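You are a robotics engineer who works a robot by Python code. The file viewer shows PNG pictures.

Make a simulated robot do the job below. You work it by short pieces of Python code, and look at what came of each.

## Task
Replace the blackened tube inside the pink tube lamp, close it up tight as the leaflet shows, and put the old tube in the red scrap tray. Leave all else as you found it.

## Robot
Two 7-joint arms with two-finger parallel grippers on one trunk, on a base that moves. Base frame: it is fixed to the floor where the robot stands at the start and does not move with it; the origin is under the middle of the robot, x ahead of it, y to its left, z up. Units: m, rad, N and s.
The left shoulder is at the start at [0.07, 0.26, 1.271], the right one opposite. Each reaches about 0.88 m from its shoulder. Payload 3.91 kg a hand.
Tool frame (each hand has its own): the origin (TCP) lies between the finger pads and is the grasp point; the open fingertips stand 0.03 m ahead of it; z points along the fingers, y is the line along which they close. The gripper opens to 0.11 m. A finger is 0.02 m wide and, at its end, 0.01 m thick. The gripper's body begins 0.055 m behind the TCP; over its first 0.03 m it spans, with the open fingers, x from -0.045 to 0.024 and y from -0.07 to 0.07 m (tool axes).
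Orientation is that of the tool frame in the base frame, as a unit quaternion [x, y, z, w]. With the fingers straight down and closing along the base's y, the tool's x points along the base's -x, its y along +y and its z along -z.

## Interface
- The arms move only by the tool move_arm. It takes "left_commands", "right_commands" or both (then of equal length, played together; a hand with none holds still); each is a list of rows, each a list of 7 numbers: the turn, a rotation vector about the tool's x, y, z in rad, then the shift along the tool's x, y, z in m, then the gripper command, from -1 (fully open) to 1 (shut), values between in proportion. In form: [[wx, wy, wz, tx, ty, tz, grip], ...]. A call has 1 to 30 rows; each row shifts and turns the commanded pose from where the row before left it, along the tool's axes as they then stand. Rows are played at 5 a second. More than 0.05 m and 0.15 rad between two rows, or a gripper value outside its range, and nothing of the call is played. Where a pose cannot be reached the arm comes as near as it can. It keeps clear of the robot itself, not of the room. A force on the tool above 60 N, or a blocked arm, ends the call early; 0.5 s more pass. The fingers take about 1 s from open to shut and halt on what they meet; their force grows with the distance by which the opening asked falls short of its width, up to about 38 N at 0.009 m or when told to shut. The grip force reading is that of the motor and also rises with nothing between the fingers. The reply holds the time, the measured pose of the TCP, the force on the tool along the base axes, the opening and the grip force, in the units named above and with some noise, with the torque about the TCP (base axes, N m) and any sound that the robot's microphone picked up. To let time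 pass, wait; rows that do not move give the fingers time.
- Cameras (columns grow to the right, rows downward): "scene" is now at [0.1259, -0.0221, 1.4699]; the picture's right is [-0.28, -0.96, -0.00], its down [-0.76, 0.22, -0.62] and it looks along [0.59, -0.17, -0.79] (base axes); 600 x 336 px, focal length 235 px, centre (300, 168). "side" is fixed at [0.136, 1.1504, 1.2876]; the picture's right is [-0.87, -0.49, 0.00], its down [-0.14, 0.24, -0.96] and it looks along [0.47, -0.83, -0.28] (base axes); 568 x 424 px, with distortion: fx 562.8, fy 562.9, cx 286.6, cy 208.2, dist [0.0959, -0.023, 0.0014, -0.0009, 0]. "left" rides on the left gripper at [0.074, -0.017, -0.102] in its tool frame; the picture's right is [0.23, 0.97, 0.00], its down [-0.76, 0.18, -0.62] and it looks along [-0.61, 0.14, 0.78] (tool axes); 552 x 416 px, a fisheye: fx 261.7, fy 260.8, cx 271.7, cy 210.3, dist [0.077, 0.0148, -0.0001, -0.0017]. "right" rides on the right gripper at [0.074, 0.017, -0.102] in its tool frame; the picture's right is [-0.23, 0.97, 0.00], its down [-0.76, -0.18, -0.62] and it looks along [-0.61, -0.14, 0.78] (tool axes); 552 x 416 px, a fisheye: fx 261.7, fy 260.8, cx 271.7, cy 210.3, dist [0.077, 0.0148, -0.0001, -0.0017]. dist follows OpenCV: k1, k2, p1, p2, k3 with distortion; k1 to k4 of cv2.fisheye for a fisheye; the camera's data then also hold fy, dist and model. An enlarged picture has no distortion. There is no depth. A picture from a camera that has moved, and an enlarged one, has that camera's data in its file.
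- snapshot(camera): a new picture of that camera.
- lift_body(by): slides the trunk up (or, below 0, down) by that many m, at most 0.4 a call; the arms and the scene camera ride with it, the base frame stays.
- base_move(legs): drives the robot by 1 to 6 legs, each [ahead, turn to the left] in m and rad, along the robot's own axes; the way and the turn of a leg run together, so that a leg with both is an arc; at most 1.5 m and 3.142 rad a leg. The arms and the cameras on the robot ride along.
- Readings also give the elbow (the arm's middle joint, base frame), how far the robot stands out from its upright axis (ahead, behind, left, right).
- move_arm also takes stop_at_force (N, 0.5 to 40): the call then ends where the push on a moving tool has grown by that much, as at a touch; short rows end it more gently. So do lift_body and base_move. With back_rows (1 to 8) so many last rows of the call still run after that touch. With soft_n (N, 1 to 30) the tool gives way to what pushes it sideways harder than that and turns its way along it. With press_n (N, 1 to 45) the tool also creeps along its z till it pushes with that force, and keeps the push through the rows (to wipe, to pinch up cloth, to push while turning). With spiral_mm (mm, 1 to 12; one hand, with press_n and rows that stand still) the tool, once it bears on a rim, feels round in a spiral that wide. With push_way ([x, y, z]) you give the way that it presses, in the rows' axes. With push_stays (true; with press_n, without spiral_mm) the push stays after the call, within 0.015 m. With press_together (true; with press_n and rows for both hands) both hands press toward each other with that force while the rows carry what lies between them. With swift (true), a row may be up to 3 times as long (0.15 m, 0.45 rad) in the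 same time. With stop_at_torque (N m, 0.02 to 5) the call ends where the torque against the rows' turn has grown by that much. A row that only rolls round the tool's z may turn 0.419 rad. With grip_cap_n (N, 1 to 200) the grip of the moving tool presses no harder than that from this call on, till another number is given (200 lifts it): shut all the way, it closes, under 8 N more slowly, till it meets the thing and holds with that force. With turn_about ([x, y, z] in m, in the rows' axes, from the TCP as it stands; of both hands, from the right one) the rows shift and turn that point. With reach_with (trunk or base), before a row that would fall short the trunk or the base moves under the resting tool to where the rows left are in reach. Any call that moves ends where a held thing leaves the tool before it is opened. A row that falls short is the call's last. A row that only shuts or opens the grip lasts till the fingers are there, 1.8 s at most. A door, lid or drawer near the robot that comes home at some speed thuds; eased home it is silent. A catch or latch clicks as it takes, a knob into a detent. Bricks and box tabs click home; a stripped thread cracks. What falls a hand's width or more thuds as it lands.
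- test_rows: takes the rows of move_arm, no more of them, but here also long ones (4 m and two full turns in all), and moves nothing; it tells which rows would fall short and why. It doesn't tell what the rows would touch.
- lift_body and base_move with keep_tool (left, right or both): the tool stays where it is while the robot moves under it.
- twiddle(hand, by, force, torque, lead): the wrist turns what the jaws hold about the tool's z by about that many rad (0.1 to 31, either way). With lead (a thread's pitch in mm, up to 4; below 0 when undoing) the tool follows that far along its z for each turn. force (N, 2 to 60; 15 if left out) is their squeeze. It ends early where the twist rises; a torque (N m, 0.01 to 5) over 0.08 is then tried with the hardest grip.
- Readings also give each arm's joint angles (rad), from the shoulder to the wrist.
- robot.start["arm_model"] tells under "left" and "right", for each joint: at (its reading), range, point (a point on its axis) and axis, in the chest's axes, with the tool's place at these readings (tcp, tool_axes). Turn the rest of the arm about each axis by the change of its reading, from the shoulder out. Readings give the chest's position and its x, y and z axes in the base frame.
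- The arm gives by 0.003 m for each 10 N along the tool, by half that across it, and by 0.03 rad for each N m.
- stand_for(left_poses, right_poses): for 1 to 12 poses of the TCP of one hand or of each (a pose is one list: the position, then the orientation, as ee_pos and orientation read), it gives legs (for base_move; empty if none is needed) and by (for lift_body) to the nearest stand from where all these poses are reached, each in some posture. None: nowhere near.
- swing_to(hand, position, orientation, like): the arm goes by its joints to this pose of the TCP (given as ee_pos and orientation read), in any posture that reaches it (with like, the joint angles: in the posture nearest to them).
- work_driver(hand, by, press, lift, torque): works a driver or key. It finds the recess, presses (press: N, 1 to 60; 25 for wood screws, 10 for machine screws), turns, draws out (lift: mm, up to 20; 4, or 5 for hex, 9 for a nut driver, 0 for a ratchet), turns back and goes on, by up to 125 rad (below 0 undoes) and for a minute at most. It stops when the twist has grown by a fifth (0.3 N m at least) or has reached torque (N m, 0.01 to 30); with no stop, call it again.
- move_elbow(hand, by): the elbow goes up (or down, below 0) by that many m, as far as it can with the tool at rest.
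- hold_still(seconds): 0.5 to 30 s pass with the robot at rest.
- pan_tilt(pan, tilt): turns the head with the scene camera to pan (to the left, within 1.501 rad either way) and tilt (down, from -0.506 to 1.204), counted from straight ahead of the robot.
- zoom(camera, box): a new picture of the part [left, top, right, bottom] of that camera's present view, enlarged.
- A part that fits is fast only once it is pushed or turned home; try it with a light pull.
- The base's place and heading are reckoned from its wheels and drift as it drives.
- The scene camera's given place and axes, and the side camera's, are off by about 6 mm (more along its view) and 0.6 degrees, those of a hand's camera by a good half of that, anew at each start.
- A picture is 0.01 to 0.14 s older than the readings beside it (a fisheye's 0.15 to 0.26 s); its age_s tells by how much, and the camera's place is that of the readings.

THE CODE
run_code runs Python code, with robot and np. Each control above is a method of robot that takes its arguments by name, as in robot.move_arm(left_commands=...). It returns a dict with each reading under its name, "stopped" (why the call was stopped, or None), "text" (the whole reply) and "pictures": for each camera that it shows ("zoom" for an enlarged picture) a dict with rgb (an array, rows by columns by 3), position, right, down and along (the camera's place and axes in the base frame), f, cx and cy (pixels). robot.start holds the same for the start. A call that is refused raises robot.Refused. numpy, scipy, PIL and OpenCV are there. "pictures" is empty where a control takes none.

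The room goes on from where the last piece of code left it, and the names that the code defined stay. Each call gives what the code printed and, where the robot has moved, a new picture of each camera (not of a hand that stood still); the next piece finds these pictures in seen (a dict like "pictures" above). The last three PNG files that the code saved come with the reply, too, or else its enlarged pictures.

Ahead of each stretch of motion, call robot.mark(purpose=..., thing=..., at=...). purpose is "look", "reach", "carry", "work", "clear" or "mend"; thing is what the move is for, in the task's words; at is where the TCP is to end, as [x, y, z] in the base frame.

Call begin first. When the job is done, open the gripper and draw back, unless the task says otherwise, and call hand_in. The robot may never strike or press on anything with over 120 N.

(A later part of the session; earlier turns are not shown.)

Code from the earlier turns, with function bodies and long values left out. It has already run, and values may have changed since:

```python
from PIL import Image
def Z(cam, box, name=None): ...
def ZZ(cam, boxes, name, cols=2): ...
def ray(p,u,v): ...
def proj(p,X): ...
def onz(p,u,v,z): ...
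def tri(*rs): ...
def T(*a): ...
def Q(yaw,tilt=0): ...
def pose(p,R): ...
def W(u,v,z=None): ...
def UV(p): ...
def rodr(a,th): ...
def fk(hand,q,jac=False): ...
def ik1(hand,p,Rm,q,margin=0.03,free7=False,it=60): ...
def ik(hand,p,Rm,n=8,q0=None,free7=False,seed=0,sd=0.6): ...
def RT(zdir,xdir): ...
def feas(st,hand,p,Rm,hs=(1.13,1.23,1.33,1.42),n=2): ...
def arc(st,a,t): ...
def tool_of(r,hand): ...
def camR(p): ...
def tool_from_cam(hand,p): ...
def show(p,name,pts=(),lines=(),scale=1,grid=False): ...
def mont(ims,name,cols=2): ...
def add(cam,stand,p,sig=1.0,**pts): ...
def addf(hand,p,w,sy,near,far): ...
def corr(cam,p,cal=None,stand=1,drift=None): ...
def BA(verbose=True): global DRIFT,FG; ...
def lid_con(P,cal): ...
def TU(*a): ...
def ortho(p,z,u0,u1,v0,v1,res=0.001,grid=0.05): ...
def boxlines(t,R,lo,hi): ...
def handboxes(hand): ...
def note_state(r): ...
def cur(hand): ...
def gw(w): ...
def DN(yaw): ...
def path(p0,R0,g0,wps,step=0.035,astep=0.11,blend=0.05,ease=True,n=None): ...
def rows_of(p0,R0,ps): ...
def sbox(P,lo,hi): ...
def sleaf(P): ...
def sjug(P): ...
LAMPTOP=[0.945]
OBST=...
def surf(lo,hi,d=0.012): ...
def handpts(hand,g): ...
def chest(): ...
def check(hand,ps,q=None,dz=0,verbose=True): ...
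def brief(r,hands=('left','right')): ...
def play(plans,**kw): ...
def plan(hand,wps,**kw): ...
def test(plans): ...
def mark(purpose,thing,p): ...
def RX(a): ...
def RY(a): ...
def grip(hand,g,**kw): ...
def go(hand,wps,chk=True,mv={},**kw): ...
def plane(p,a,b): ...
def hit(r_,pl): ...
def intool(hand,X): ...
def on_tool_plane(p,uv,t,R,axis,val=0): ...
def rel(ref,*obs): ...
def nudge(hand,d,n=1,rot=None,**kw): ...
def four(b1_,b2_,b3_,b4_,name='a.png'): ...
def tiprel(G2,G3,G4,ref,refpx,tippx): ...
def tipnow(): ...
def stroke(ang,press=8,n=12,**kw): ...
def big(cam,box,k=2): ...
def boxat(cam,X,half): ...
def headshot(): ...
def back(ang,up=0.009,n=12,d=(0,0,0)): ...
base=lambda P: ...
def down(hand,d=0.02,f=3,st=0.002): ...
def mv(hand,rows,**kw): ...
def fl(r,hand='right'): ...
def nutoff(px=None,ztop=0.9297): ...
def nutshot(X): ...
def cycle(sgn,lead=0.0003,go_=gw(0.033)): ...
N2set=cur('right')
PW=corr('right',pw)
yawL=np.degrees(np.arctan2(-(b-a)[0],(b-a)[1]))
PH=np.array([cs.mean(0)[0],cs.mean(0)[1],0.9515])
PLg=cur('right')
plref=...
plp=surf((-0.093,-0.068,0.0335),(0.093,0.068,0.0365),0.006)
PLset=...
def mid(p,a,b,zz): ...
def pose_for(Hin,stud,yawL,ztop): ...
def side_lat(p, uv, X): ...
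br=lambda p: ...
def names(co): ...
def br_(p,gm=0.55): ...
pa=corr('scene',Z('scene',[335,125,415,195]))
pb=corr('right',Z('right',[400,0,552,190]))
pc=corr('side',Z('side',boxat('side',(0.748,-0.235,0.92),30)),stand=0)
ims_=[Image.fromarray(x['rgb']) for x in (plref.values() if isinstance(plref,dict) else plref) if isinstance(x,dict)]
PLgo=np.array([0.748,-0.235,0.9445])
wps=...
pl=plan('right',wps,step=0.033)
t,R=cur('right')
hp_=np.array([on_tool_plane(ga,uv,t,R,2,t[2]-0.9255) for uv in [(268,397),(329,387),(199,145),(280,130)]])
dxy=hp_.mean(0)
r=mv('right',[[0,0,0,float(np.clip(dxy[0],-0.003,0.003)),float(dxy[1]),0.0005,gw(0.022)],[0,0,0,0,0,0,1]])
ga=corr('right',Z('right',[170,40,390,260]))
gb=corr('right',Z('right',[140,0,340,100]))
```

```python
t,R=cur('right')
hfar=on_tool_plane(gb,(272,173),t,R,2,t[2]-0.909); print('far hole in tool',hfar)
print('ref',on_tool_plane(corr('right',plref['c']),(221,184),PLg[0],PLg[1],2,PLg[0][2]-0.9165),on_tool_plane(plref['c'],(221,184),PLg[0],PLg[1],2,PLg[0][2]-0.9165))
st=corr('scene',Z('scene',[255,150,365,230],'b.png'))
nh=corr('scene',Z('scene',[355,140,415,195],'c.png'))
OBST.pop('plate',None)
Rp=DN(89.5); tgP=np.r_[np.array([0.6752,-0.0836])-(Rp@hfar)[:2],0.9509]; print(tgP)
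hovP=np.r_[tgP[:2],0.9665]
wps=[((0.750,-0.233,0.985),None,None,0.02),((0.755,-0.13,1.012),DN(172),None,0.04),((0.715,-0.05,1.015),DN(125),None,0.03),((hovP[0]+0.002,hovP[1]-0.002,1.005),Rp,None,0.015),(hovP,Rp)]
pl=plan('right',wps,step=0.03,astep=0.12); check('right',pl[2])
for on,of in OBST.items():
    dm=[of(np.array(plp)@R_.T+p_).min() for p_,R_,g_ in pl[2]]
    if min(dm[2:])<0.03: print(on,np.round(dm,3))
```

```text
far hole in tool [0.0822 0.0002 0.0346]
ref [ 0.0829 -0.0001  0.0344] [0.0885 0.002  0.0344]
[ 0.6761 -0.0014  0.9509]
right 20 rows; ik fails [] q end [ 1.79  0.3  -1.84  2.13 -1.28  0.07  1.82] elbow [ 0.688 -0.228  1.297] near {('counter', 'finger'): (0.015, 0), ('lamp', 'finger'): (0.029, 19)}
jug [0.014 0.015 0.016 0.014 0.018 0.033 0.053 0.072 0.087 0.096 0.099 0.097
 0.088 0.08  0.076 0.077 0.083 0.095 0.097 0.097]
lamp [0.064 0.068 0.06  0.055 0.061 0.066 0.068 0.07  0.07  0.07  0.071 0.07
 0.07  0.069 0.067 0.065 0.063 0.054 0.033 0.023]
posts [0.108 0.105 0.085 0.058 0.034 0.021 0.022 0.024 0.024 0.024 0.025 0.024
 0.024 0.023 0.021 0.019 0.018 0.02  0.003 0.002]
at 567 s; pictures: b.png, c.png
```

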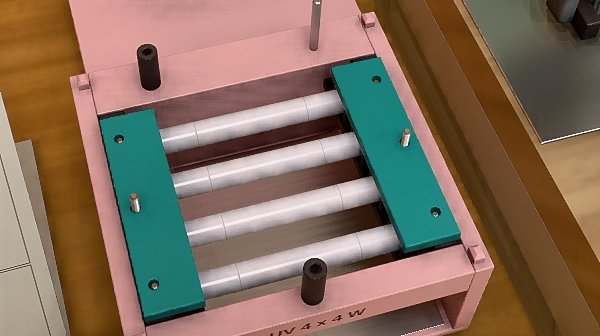

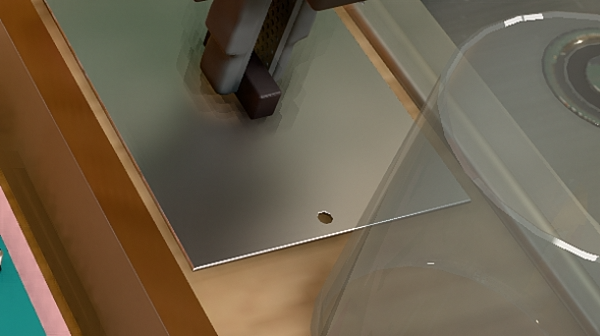

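```python
print('studs',UV(onz(st,407,130,0.927)),UV(onz(st,134,196,0.927)))
hovP=np.r_[tgP[:2]+[0.001,0],0.979]
wps=[((0.750,-0.233,0.985),None,None,0.02),((0.755,-0.13,1.012),DN(172),None,0.04),((0.715,-0.05,1.015),DN(125),None,0.03),((hovP[0]+0.002,hovP[1]-0.002,1.005),Rp,None,0.015),(hovP,Rp)]
pl=plan('right',wps,step=0.03,astep=0.12)
mark('carry','reflector plate',tgP)
r=play({'right':pl}); print(cur('right'))
h1=corr('right',Z('right',[140,0,340,100])); h2=corr('scene',Z('scene',[255,150,365,230])); h3=corr('side',Z('side',boxat('side',(0.676,0,0.93),45)),stand=0)
mont([Image.fromarray(x['rgb']) for x in (h1,h2,h3)],'a.png')
```

```text
studs [ 0.6758 -0.0845  0.927 ] [0.6764 0.0821 0.927 ]
t 571.5 stopped None chest z 1.2227
  right [ 0.677  -0.0017  0.9824] F [ 0.9 -1.1 -0.4] T [-0.01 -0.02  0.01] w 0.0111 gf 37.8 q [1.868, 0.3, -1.88, 2.135, -1.237, 0.129, 1.817]
  > right joints allow a turn about the tool's z of: [1.047, -4.887]
(array([ 0.6774, -0.0026,  0.9806]), array([[-0.0042, -1.    , -0.0039],
       [-1.    ,  0.0042, -0.0019],
       [ 0.0019,  0.0039, -1.    ]]))
at 571 s; pictures: scene, right, side, a.png
```

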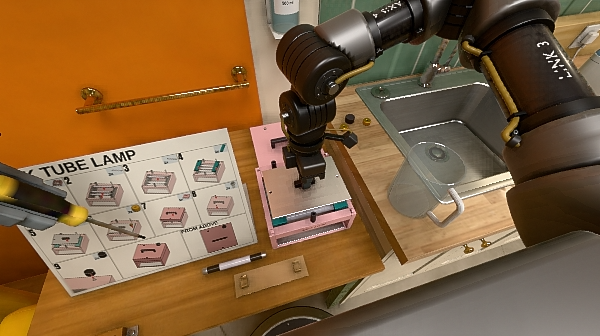

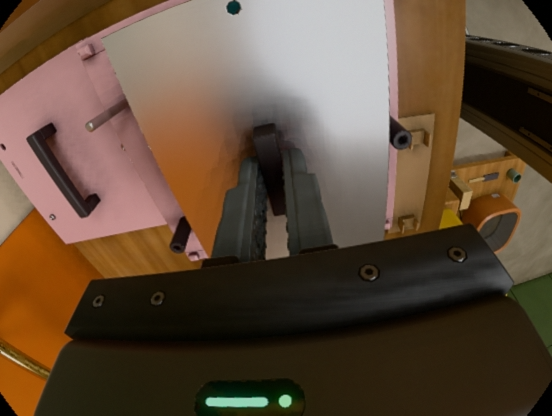

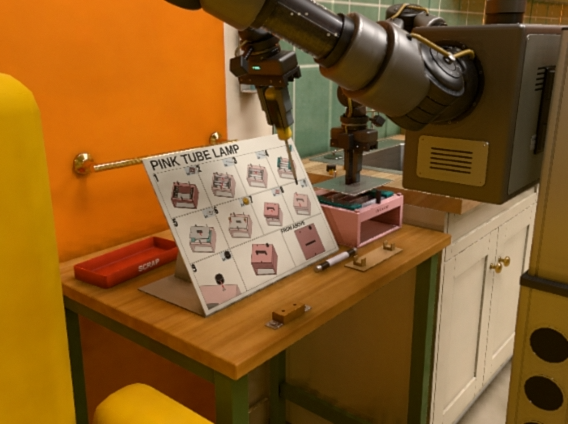

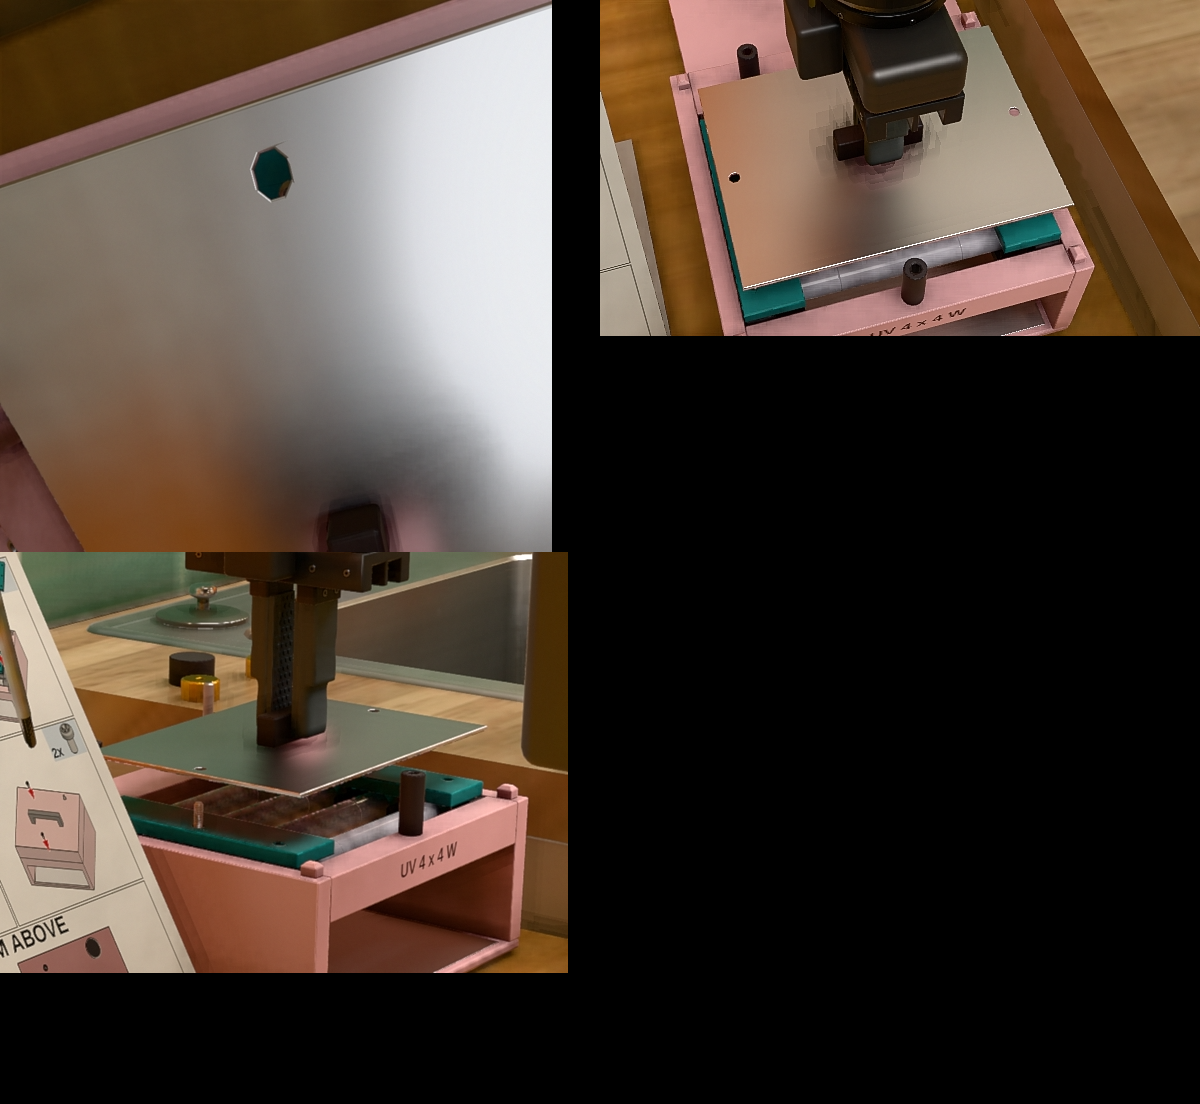

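```python
t,R=cur('right'); zp=t[2]-0.0346+0.0005
za=corr('right',Z('right',[214,0,254,30])); zs=corr('side',Z('side',boxat('side',(0.6765,0.082,0.935),12)),stand=0)
mont([br_(za,0.7),br_(zs,0.8)],'a.png')
print('scene holes',UV(onz(h2,414,111,zp)),UV(onz(h2,134.5,177,zp)),'post',UV(onz(h2,315,266,0.939)),'before',UV(onz(st,315,266,0.939)))
print('tri holes',TU((h2,414,111),(h3,374,158)),TU((h2,134.5,177),(h3,200,216.5)))
print('side L',side_lat(h3,(200,216.5),(0.6765,0.082,zp)),side_lat(h3,(199,252),(0.6765,0.082,0.927)))
print('hand hole',UV(onz(h1,272,173,zp)),'stud',UV(onz(h1,293,197,0.927)))
```

```text
scene holes [ 0.6751 -0.0859  0.9465] [0.6762 0.08   0.9465] post [ 0.6003 -0.0007  0.939 ] before [ 0.6005 -0.0009  0.939 ]
tri holes (array([ 0.6759, -0.0864,  0.9453]), [0.0001, 0.0001]) (array([0.678 , 0.0801, 0.9444]), [0.0005, 0.0005])
side L (-0.0006, array([-0.82, -0.57,  0.  ])) (-0.0007, array([-0.82, -0.57,  0.  ]))
hand hole [ 0.6766 -0.0848  0.9465] stud [ 0.6759 -0.0827  0.927 ]
at 571 s; pictures: a.png
```

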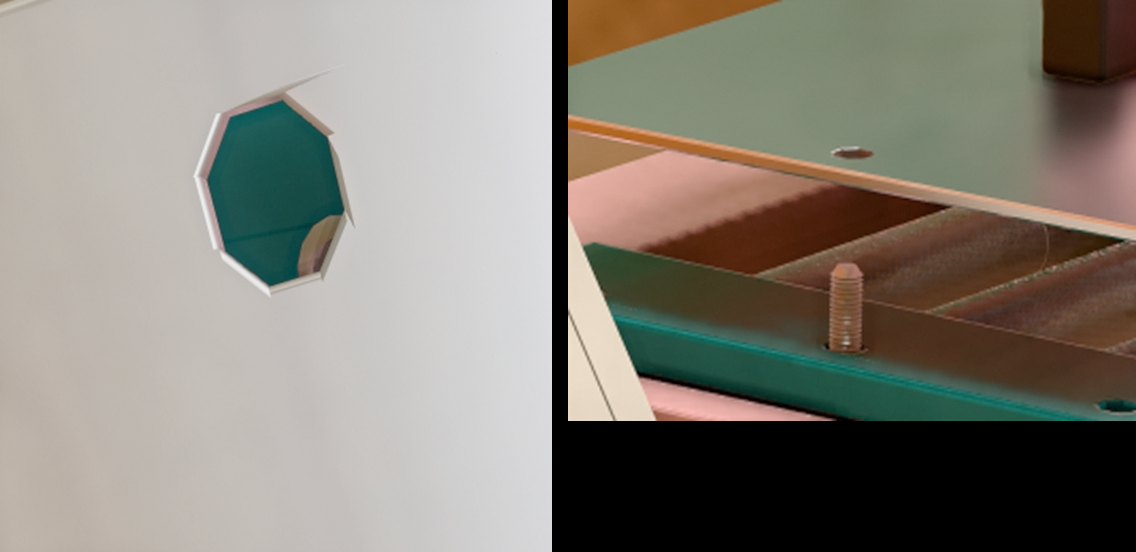

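```python
t,R=cur('right')
rows=[[0,0,0,*(R.T@np.array([-0.001,0.002,-0.003])),1]]+[[0,0,0,*(R.T@np.array([0,0,-0.003])),1]]*4
r=mv('right',rows,stop_at_force=3.5); fl(r); t,R=cur('right'); print(t, UV(np.array(r['right_ee_pos'])))
za=corr('right',Z('right',[214,0,254,30])); zs=corr('side',Z('side',boxat('side',(0.6765,0.082,0.93),12)),stand=0); h2=corr('scene',Z('scene',[255,150,365,230]))
mont([br_(za,0.7),br_(zs,0.8),br_(h2,1)],'a.png')
```

```text
z 0.964 F [-0.7 -0.2 -1.1] T [0.01 0.03 0.  ] w 0.0111 gf 37.7 None 
[ 0.6772 -0.0002  0.964 ] [0.6758 0.001  0.9647]
at 573 s; pictures: scene, right, side, a.png
```

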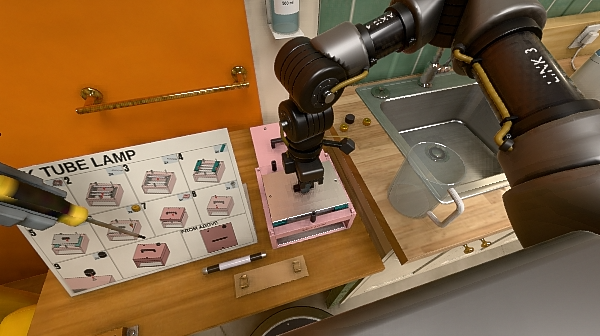

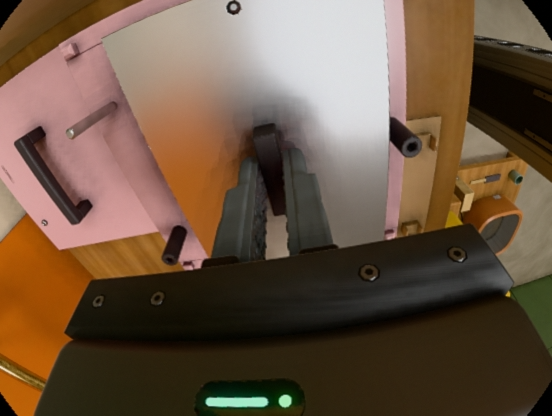

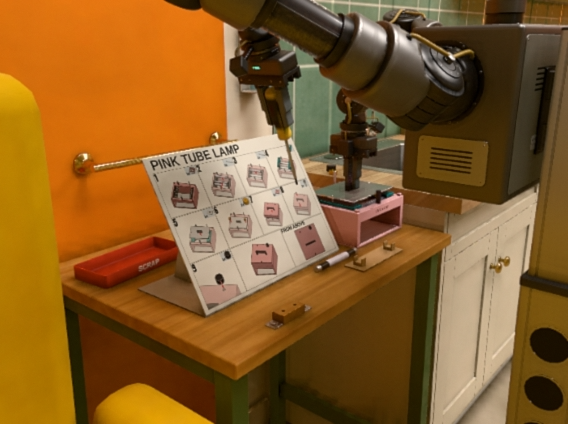

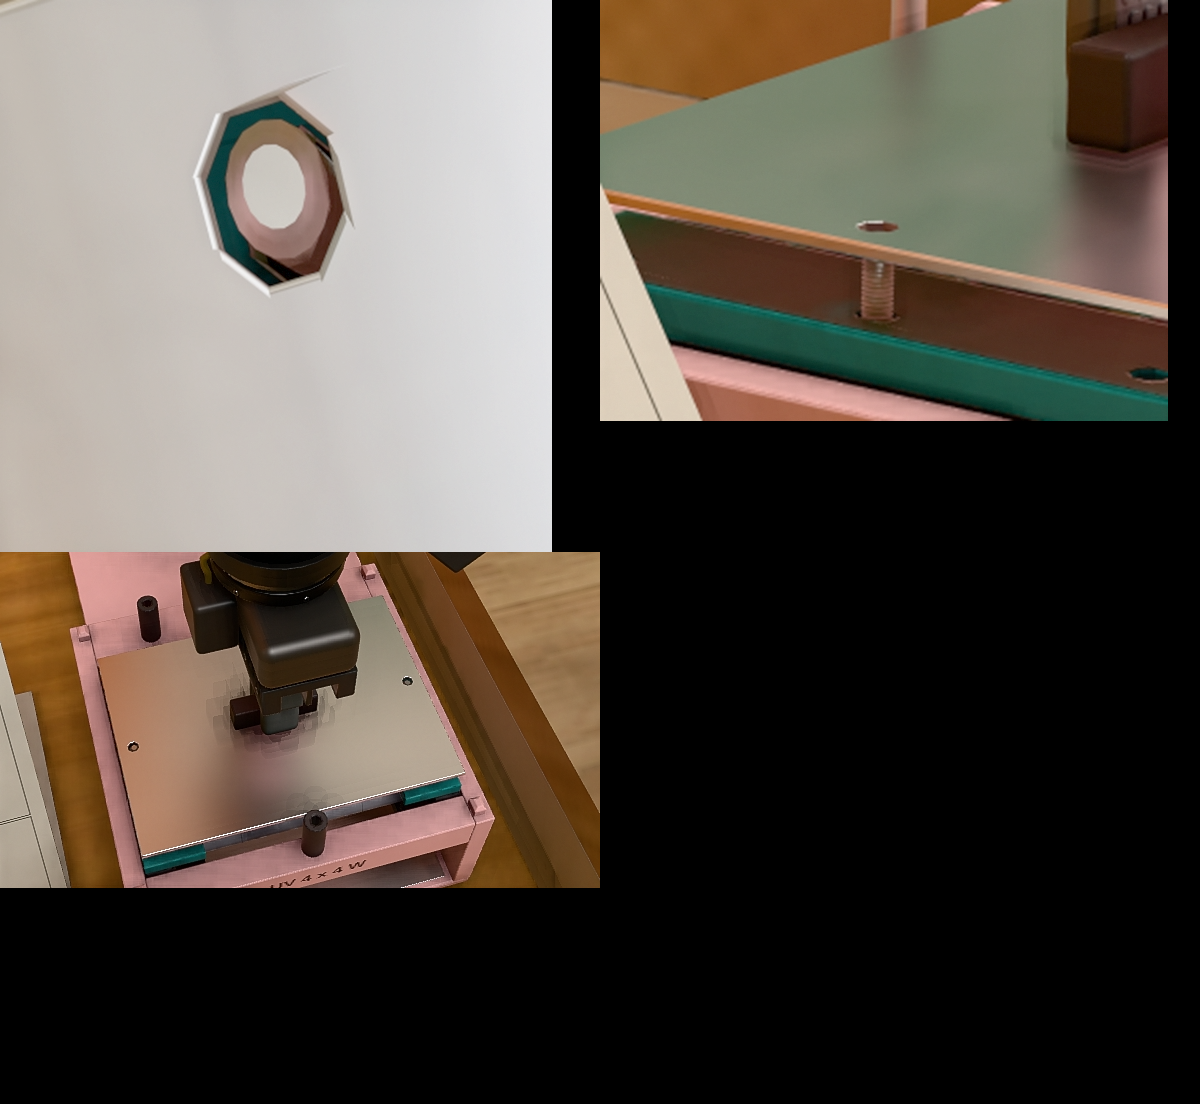

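```python
rows=[[0,0,0,0,0,0.002,1]]*9
r=mv('right',rows,stop_at_force=4.5); fl(r); t,R=cur('right'); print(t, UV(np.array(r['right_ee_pos'])))
za=corr('right',Z('right',[214,0,254,30])); zs=corr('side',Z('side',boxat('side',(0.6765,0.0,0.92),36)),stand=0); h2=corr('scene',Z('scene',[255,150,365,230]))
nq=corr('scene',Z('scene',[330,105,380,140]))
mont([br_(za,0.7),br_(zs,0.8),br_(h2,1),br_(nq,1)],'a.png')
```

```text
z 0.9526 F [ 0.1 -0.3  0.5] T [-0.02 -0.02  0.01] w 0.0111 gf 37.7 stopped in row 8 (right hand): the force on the tool changed by as much as was asked; the commanded pose now lies on the row's line, as far along as the tool got 
[ 0.6756 -0.      0.9526] [0.6767 0.0009 0.9546]
at 575 s; pictures: scene, right, side, a.png
```

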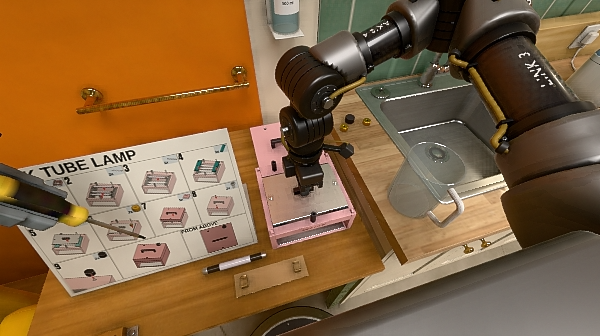

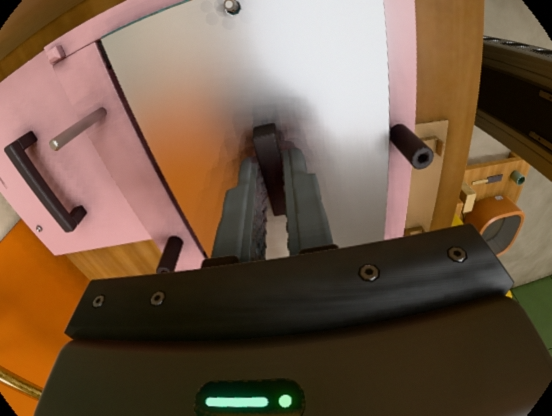

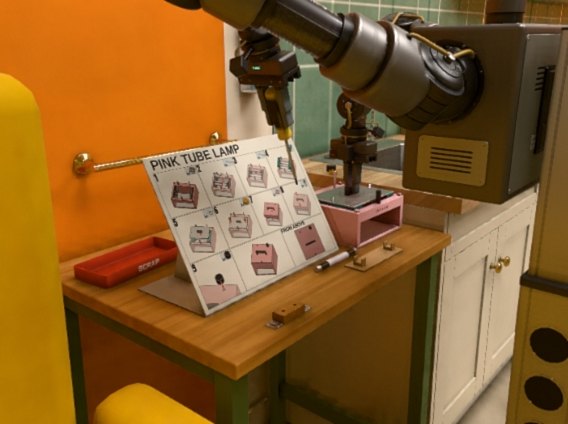

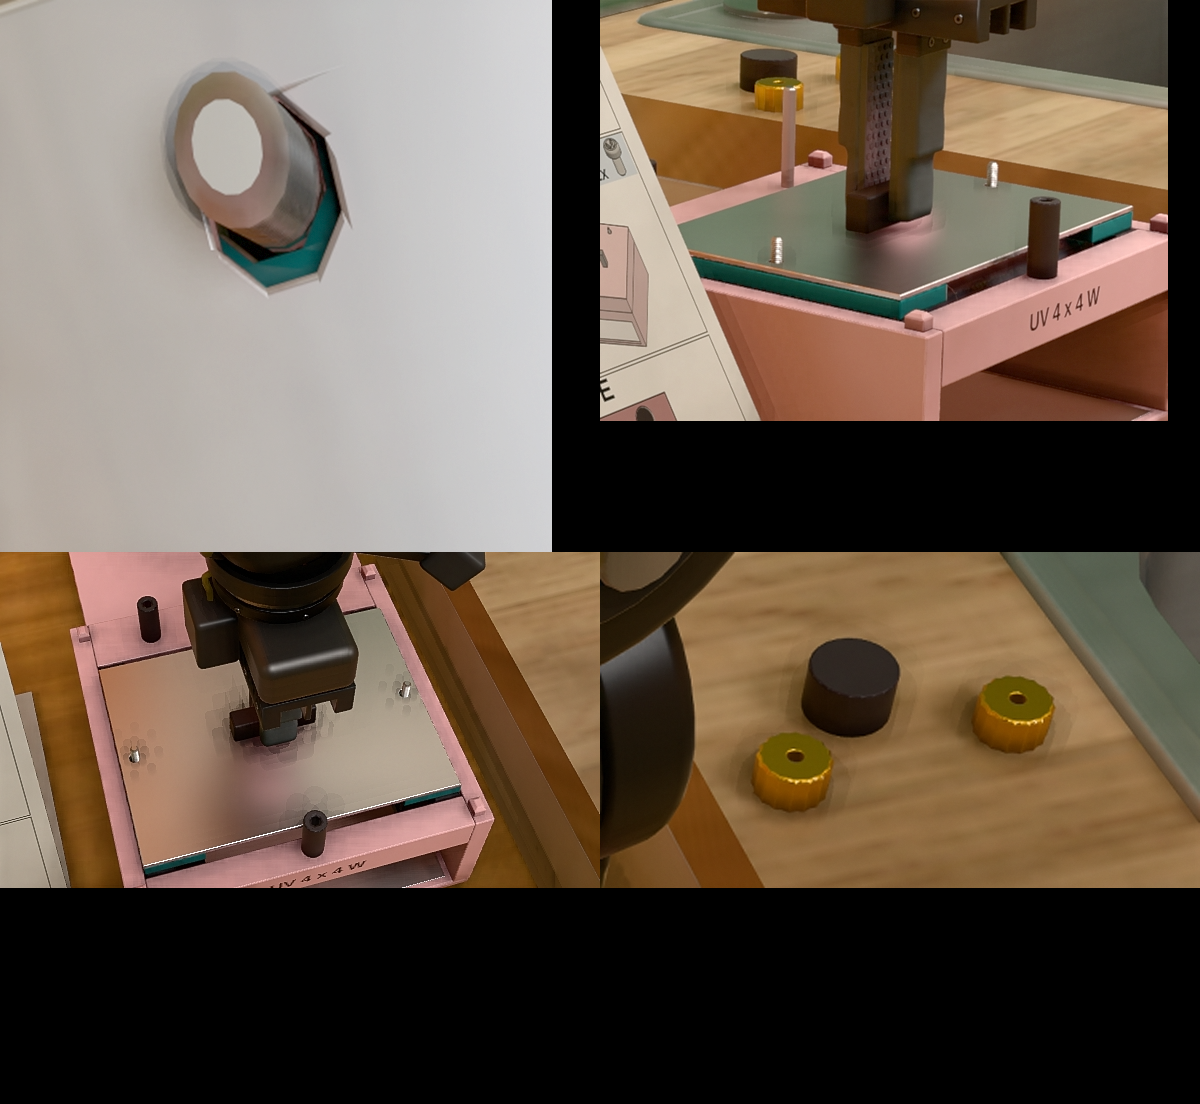

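```python
n2p=UV(onz(nq,195,204,0.920)); n1p=UV(onz(nq,418,146,0.920)); print(n2p,n1p,N2set[0] if isinstance(N2set,tuple) else N2set)
SLp=UV(onz(h2,134,196.5,0.927)); SRp=UV(onz(h2,407,130.5,0.927)); print(SLp,SRp)
mark('clear','reflector plate',(0.677,0,0.99))
r=mv('right',[[0,0,0,0,0,0.001,gw(0.026)]]); fl(r)
LAMPTOP[0]=0.9165
t,R=cur('right')
N2go=np.array([0.8641,-0.1858,0.9445])
wps=[((t[0],t[1],1.005),None,None,0.025),((0.78,-0.10,1.015),DN(140),gw(0.036),0.05),((N2go[0]-0.002,N2go[1],0.99),DN(180),gw(0.036),0.025),(N2go,None)]
pl=plan('right',wps,step=0.033,astep=0.13); check('right',pl[2])
mark('reach','thumb nut',N2go)
r=play({'right':pl}); print(cur('right'))
t,R,pn=nutoff(); Image.fromarray(pn['rgb']).save('a.png')
```

```text
[ 0.8635 -0.1879  0.92  ] [ 0.8691 -0.2694  0.92  ] [ 0.8641 -0.1862  0.9415]
[0.6762 0.0822 0.927 ] [ 0.6755 -0.0844  0.927 ]
z 0.9519 F [-0.3  0.1  0.5] T [-0.01 -0.    0.02] w 0.0262 gf 0.0 None 
right 17 rows; ik fails [] q end [ 1.86  0.46 -2.28  1.39 -1.05  0.36 -0.64] elbow [ 0.666 -0.29   1.305] near {('lamp', 'finger'): (0.016, 0), ('posts', 'finger'): (0.028, 5), ('counter', 'finger'): (0.006, 16)}
t 579.6 stopped None chest z 1.2242
  right [ 0.8609 -0.1887  0.9451] F [-0.6  0.2  0. ] T [0.01 0.04 0.  ] w 0.0352 gf 0.0 q [1.826, 0.487, -2.183, 1.377, -1.129, 0.311, -0.675]
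  > right joints allow a turn about the tool's z of: [3.84, -2.443]
(array([ 0.8626, -0.1883,  0.9441]), array([[ 1.    , -0.0063,  0.0017],
       [-0.0063, -1.    , -0.0026],
       [ 0.0017,  0.0026, -1.    ]]))
at 580 s; pictures: scene, right, side, a.png
```

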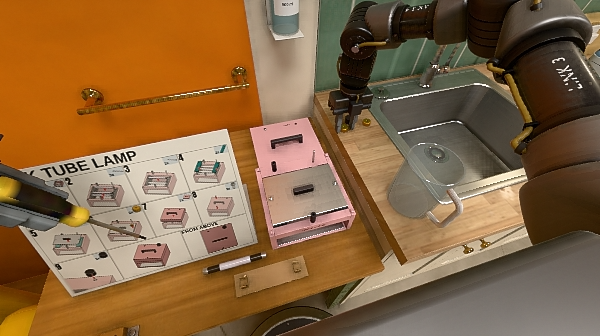

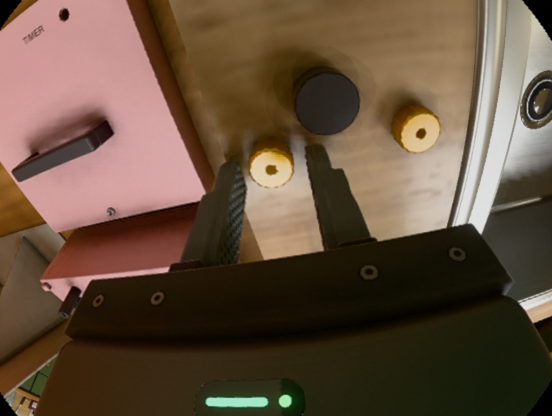

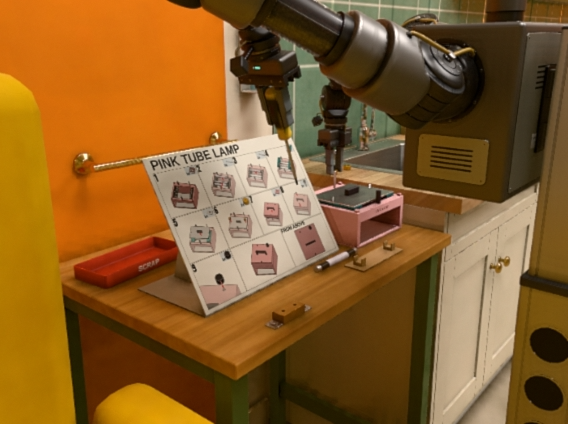

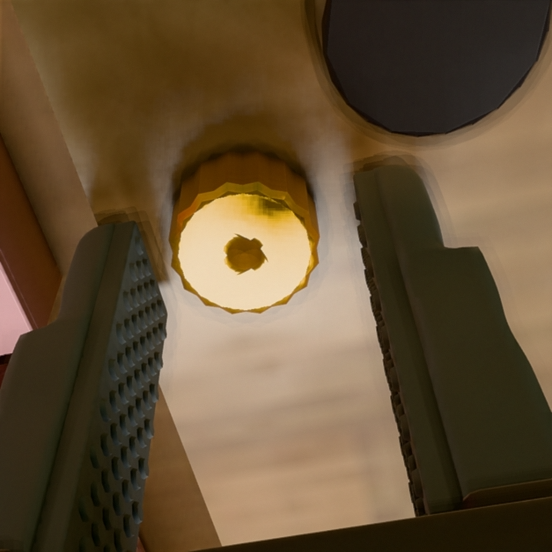

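```python
o_=on_tool_plane(pn,(245,254),t,R,2,t[2]-0.920); print(o_, 'centred ref',on_tool_plane(pn,(254,277),t,R,2,0.0218))
r=mv('right',[[0,0,0,float(o_[0]),float(o_[1]),0.0022,gw(0.031)],[0,0,0,0,0,0,1]]); fl(r)
t,R,pn=nutoff(); print(t); Image.fromarray(pn['rgb']).save('a.png')
stq=corr('scene',Z('scene',[255,150,365,230],'b.png'))
```

```text
[ 0.0023 -0.001   0.0241] centred ref [-0.0009 -0.0003  0.0218]
z 0.9424 F [ 0.  -0.2  1.2] T [-0.   -0.05 -0.02] w 0.0235 gf 38.2 None 
[ 0.8632 -0.187   0.9424]
at 580 s; pictures: scene, right, side, a.png, b.png
```

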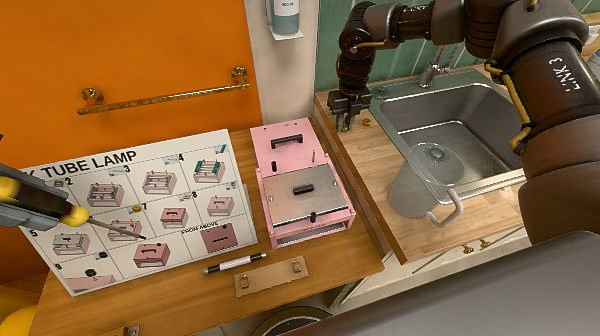

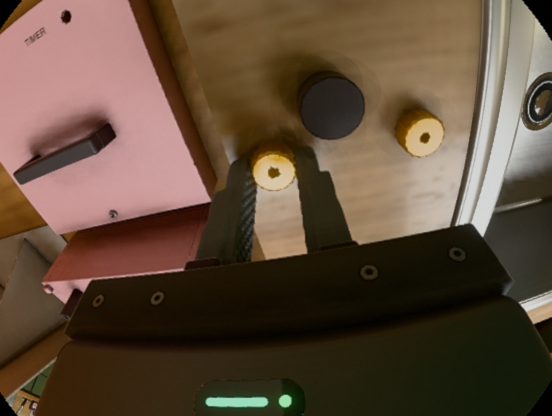

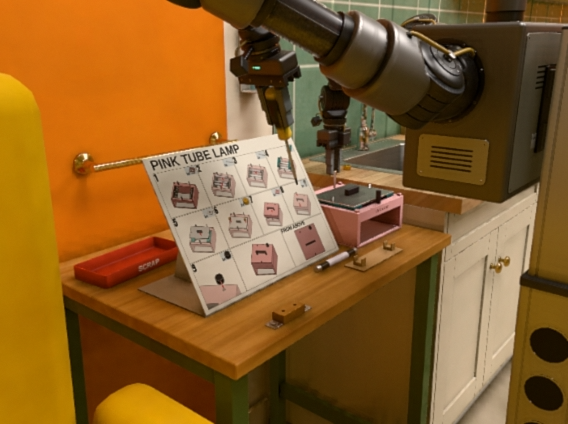

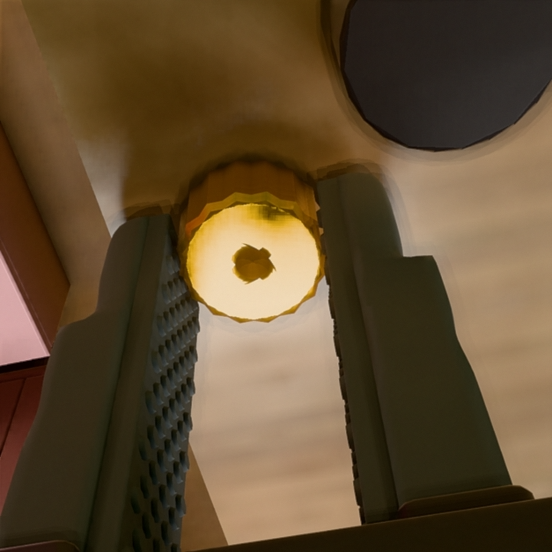

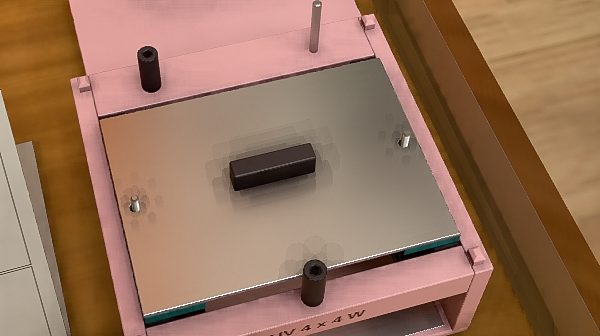

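```python
nin=on_tool_plane(pn,(253,263),t,R,2,t[2]-0.920); print('nut in tool',nin)
SLp=np.array([0.6763,0.0823])
Rn_=DN(180); hovN=np.r_[SLp-(Rn_@nin)[:2],0.9675]
wps=[((0.861,-0.184,1.0),None,None,0.03),((0.70,0.03,1.012),None,None,0.04),((hovN[0],hovN[1]-0.002,0.995),Rn_,None,0.012),(hovN,Rn_)]
pl=plan('right',wps,step=0.033); check('right',pl[2])
mark('carry','thumb nut',np.r_[hovN[:2],0.9545])
r=play({'right':pl}); t,R=cur('right'); print(t,R)
pn=corr('right',Z('right',[200,100,360,260])); zs=corr('side',Z('side',boxat('side',(0.6765,0.082,0.932),12)),stand=0); h2=corr('scene',Z('scene',[262,178,302,212]))
mont([br_(pn,0.8),br_(zs,0.8),br_(h2,1)],'a.png')
```

```text
nut in tool [0.0014 0.0001 0.0224]
right 15 rows; ik fails [] q end [ 1.83  0.07 -1.88  1.97 -1.2   0.13  0.31] elbow [ 0.693 -0.139  1.314] near {('counter', 'finger'): (0.015, 0), ('posts', 'finger'): (0.024, 6), ('leaf', 'body'): (0.028, 14), ('lamp', 'finger'): (0.021, 14)}
t 583.8 stopped None chest z 1.2235
  right [0.6762 0.0848 0.9709] F [ 0.7  0.5 -0.9] T [-0.02 -0.   -0.01] w 0.0235 gf 37.8 q [1.869, 0.059, -1.918, 1.976, -1.15, 0.15, 0.321]
  > right joints allow a turn about the tool's z of: [2.618, -3.316]
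[0.6759 0.0834 0.969 ] [[ 1.      0.0011 -0.0048]
 [ 0.0011 -1.      0.0036]
 [-0.0048 -0.0036 -1.    ]]
at 584 s; pictures: scene, right, side, a.png
```

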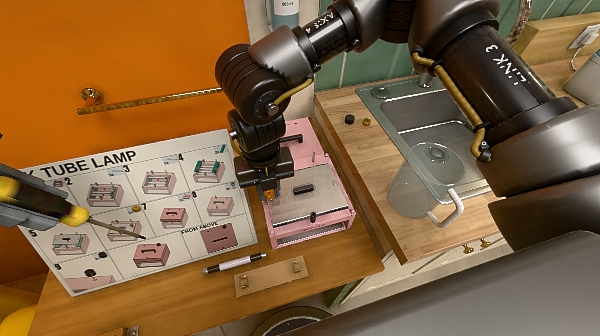

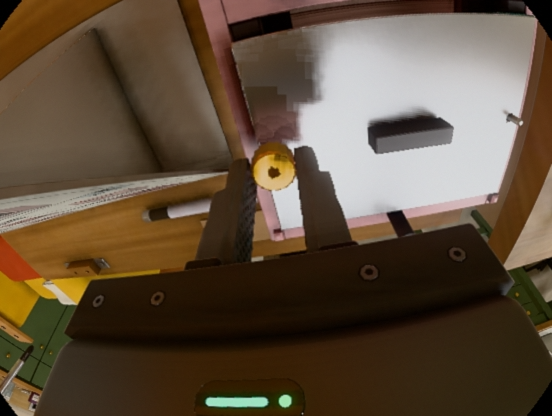

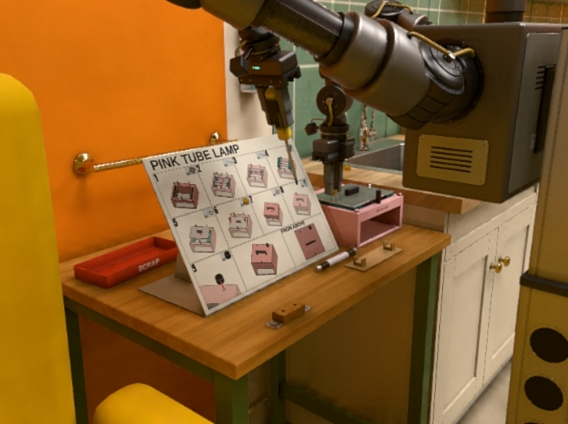

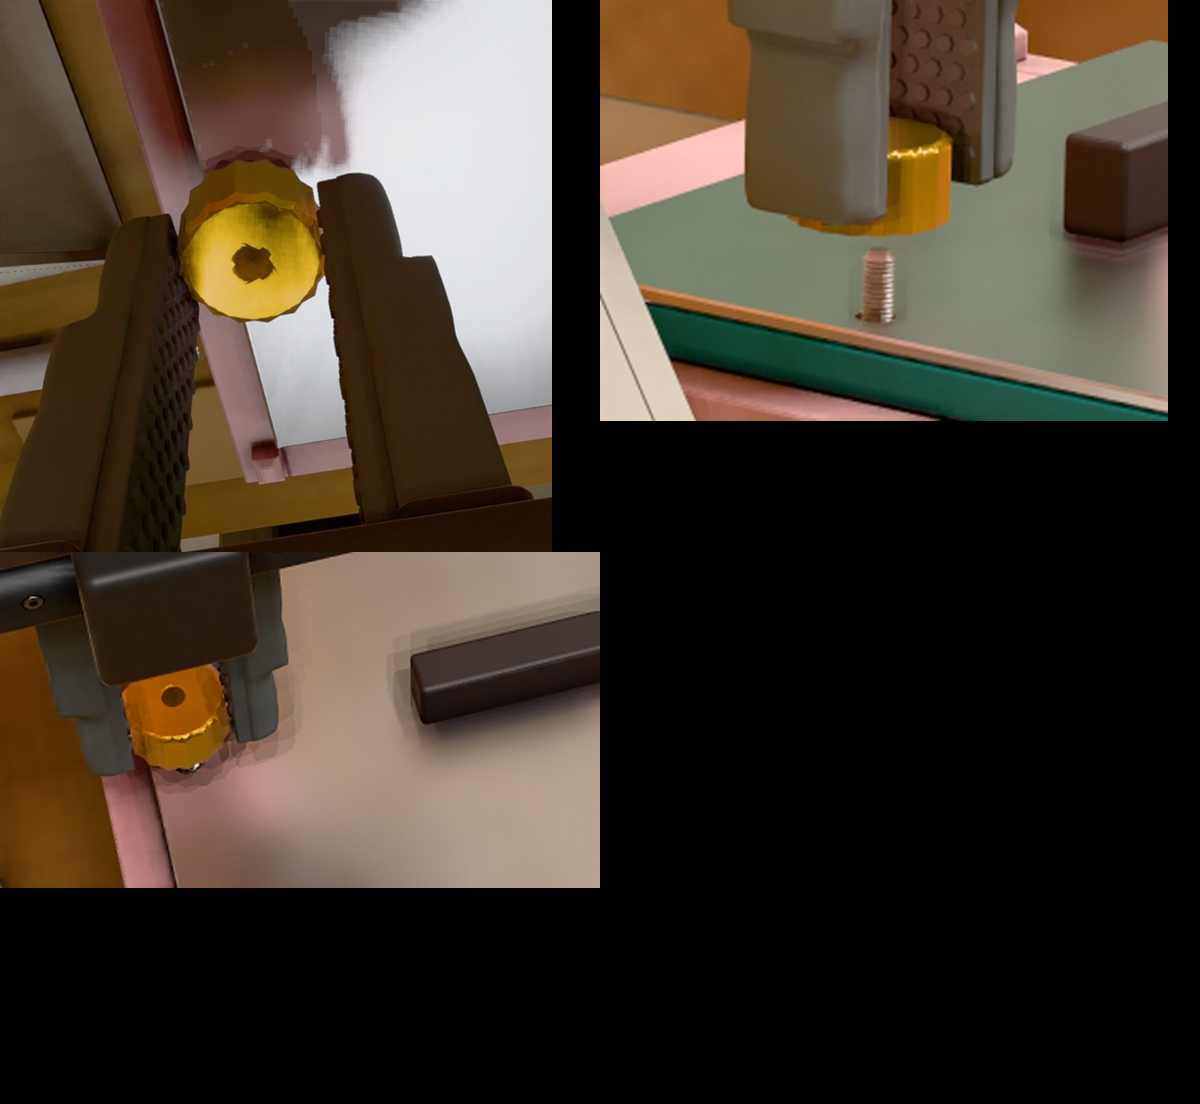

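```python
zn=t[2]-0.0224
print('side',side_lat(zs,(268.5,215),(0.6763,0.0823,zn-0.013)),side_lat(zs,(278.5,250),(0.6763,0.0823,0.927)))
print('scene nut',UV(onz(h2,173,144,zn)),'stud base',UV(onz(h2,192,213,0.9165)),'stud before',UV(onz(stq,134.5,197,0.927)),UV(onz(stq,135,207,0.9165)))
print('handle',UV(onz(h2,423,137,0.933)),UV(onz(stq,233,177,0.933)))
print('tri',TU((h2,173,144),(zs,268.5,140)))
# hand camera: plate handle and right stud as references
hw=corr('right',Z('right',[200,0,552,260],'b.png'))
```

```text
side (-0.0026, array([-0.82, -0.57,  0.  ])) (-0.001, array([-0.82, -0.57,  0.  ]))
scene nut [0.6772 0.0834 0.9466] stud base [0.6754 0.0821 0.9165] stud before [0.677 0.082 0.927] [0.6767 0.0828 0.9165]
handle [0.6708 0.0241 0.933 ] [0.6707 0.0252 0.933 ]
tri (array([0.6788, 0.0835, 0.9445]), [0.0002, 0.0002])
at 584 s; pictures: b.png
```

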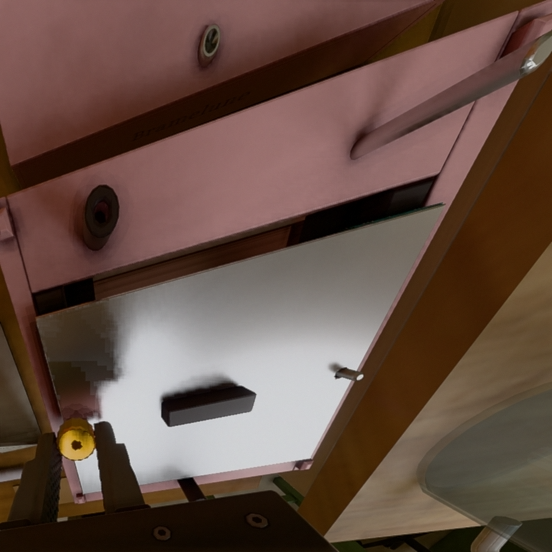

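```python
t,R=cur('right')
rows=[[0,0,0,*(R.T@np.array([-0.0011,-0.0012,-0.002])),1]]+[[0,0,0,0,0,0.002,1]]*8
r=mv('right',rows,stop_at_force=3.5); fl(r); t,R=cur('right'); print(t, UV(np.array(r['right_ee_pos'])))
pn=corr('right',Z('right',[200,100,360,260])); zs=corr('side',Z('side',boxat('side',(0.6765,0.082,0.932),12)),stand=0); h2=corr('scene',Z('scene',[262,178,302,212]))
mont([br_(pn,0.8),br_(zs,0.8),br_(h2,1)],'a.png')
```

```text
z 0.9629 F [-0.1 -0.7 -0.1] T [-0.02  0.01  0.02] w 0.0235 gf 37.9 stopped in row 5 (right hand): the force on the tool changed by as much as was asked; the commanded pose now lies on the row's line, as far along as the tool got 
[0.6739 0.0807 0.9629] [0.6742 0.0808 0.9645]
at 585 s; pictures: scene, right, side, a.png
```

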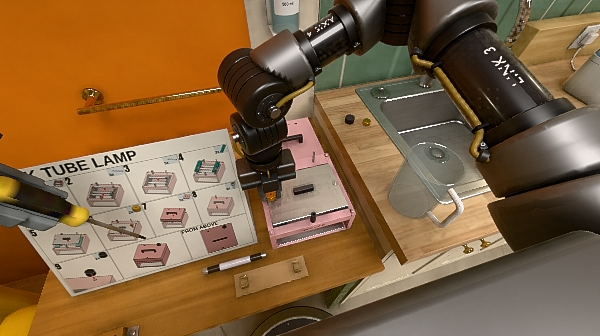

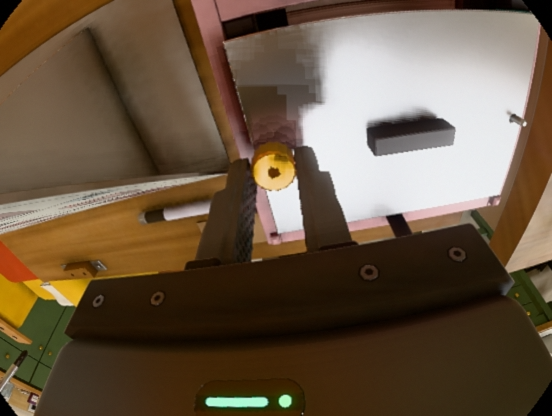

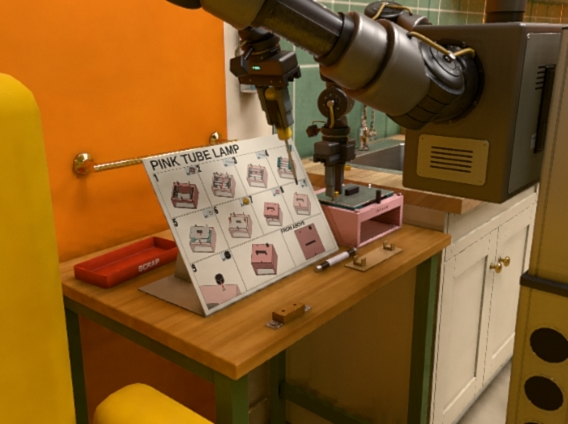

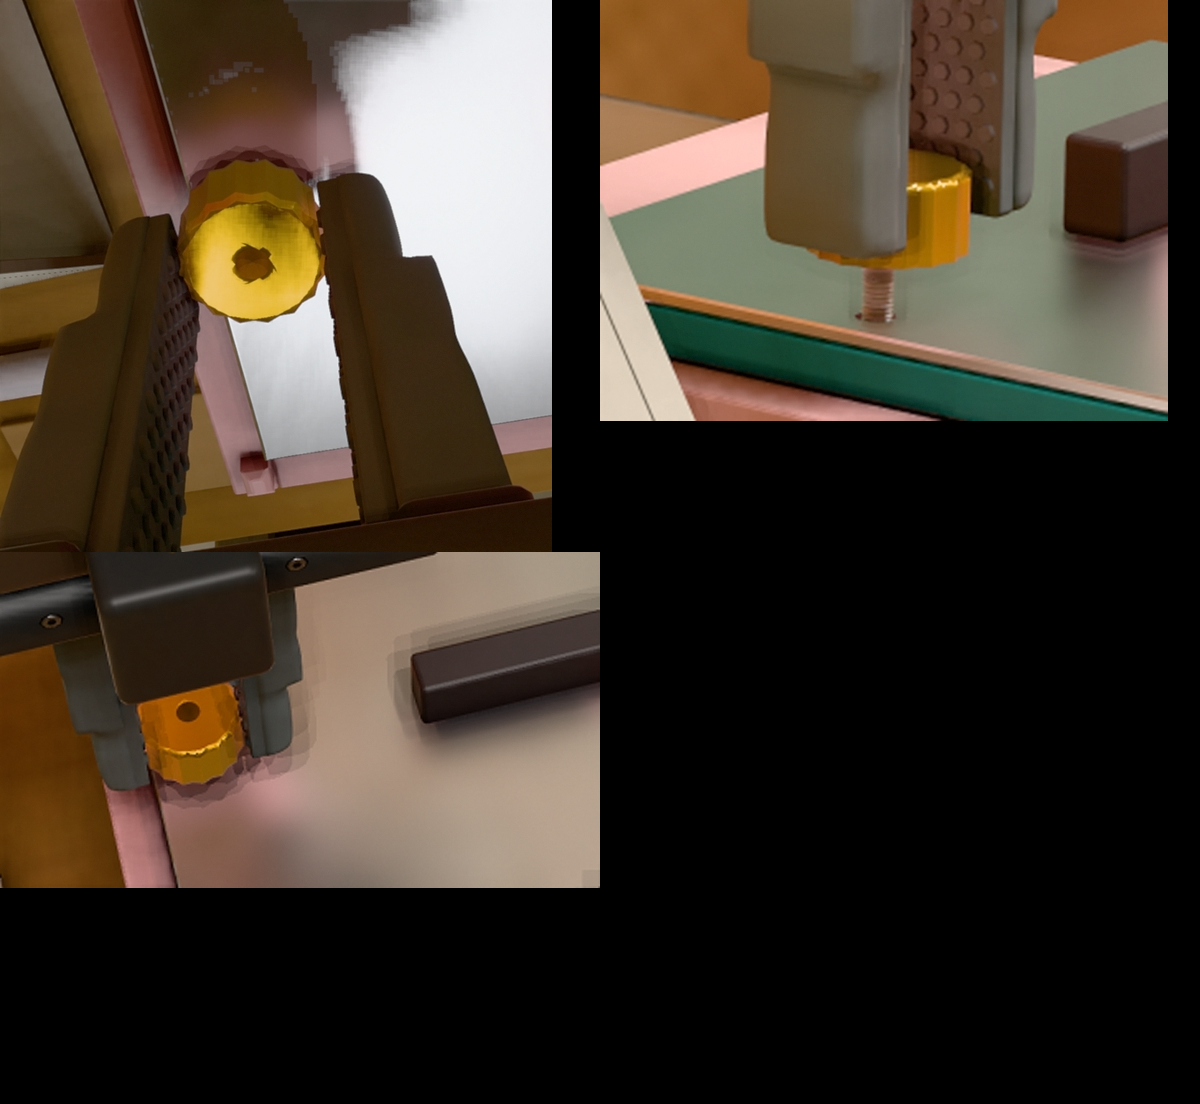

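```python
zn=0.927+0.013+0.0005
a1=side_lat(zs,(289,250),(0.6763,0.0823,zn-0.013))[0]-side_lat(zs,(278.5,280),(0.6763,0.0823,0.922))[0]
print(a1,'scene nut',UV(onz(h2,188,160,zn)),TU((h2,188,160),(zs,289,173)))
```

```text
0.0014 scene nut [0.6756 0.0808 0.9405] (array([0.6767, 0.0808, 0.9392]), [0.0002, 0.0002])
at 585 s; pictures: none, as the robot has not moved
```

```python
t,R=cur('right'); d_=R.T@np.array([0.0006,0.0013,0])
rows=[[0,0,0,d_[0]/2,d_[1]/2,0,1]]*2+[[0,0,0,0,0,0,1]]*3
r=mv('right',rows,press_n=3); fl(r); t,R=cur('right'); print(t, UV(np.array(r['right_ee_pos'])),r['time'])
pn=corr('right',Z('right',[200,100,360,260])); zs=corr('side',Z('side',boxat('side',(0.6765,0.082,0.932),12)),stand=0); h2=corr('scene',Z('scene',[262,178,302,212]))
mont([br_(pn,0.8),br_(zs,0.8),br_(h2,1)],'a.png')
```

```text
z 0.9608 F [ 0.3  0.  -0.4] T [ 0.01 -0.05 -0.01] w 0.0235 gf 37.8 None 
[0.6758 0.0823 0.9608] [0.6757 0.0824 0.963 ] 586.5
at 587 s; pictures: scene, right, side, a.png
```

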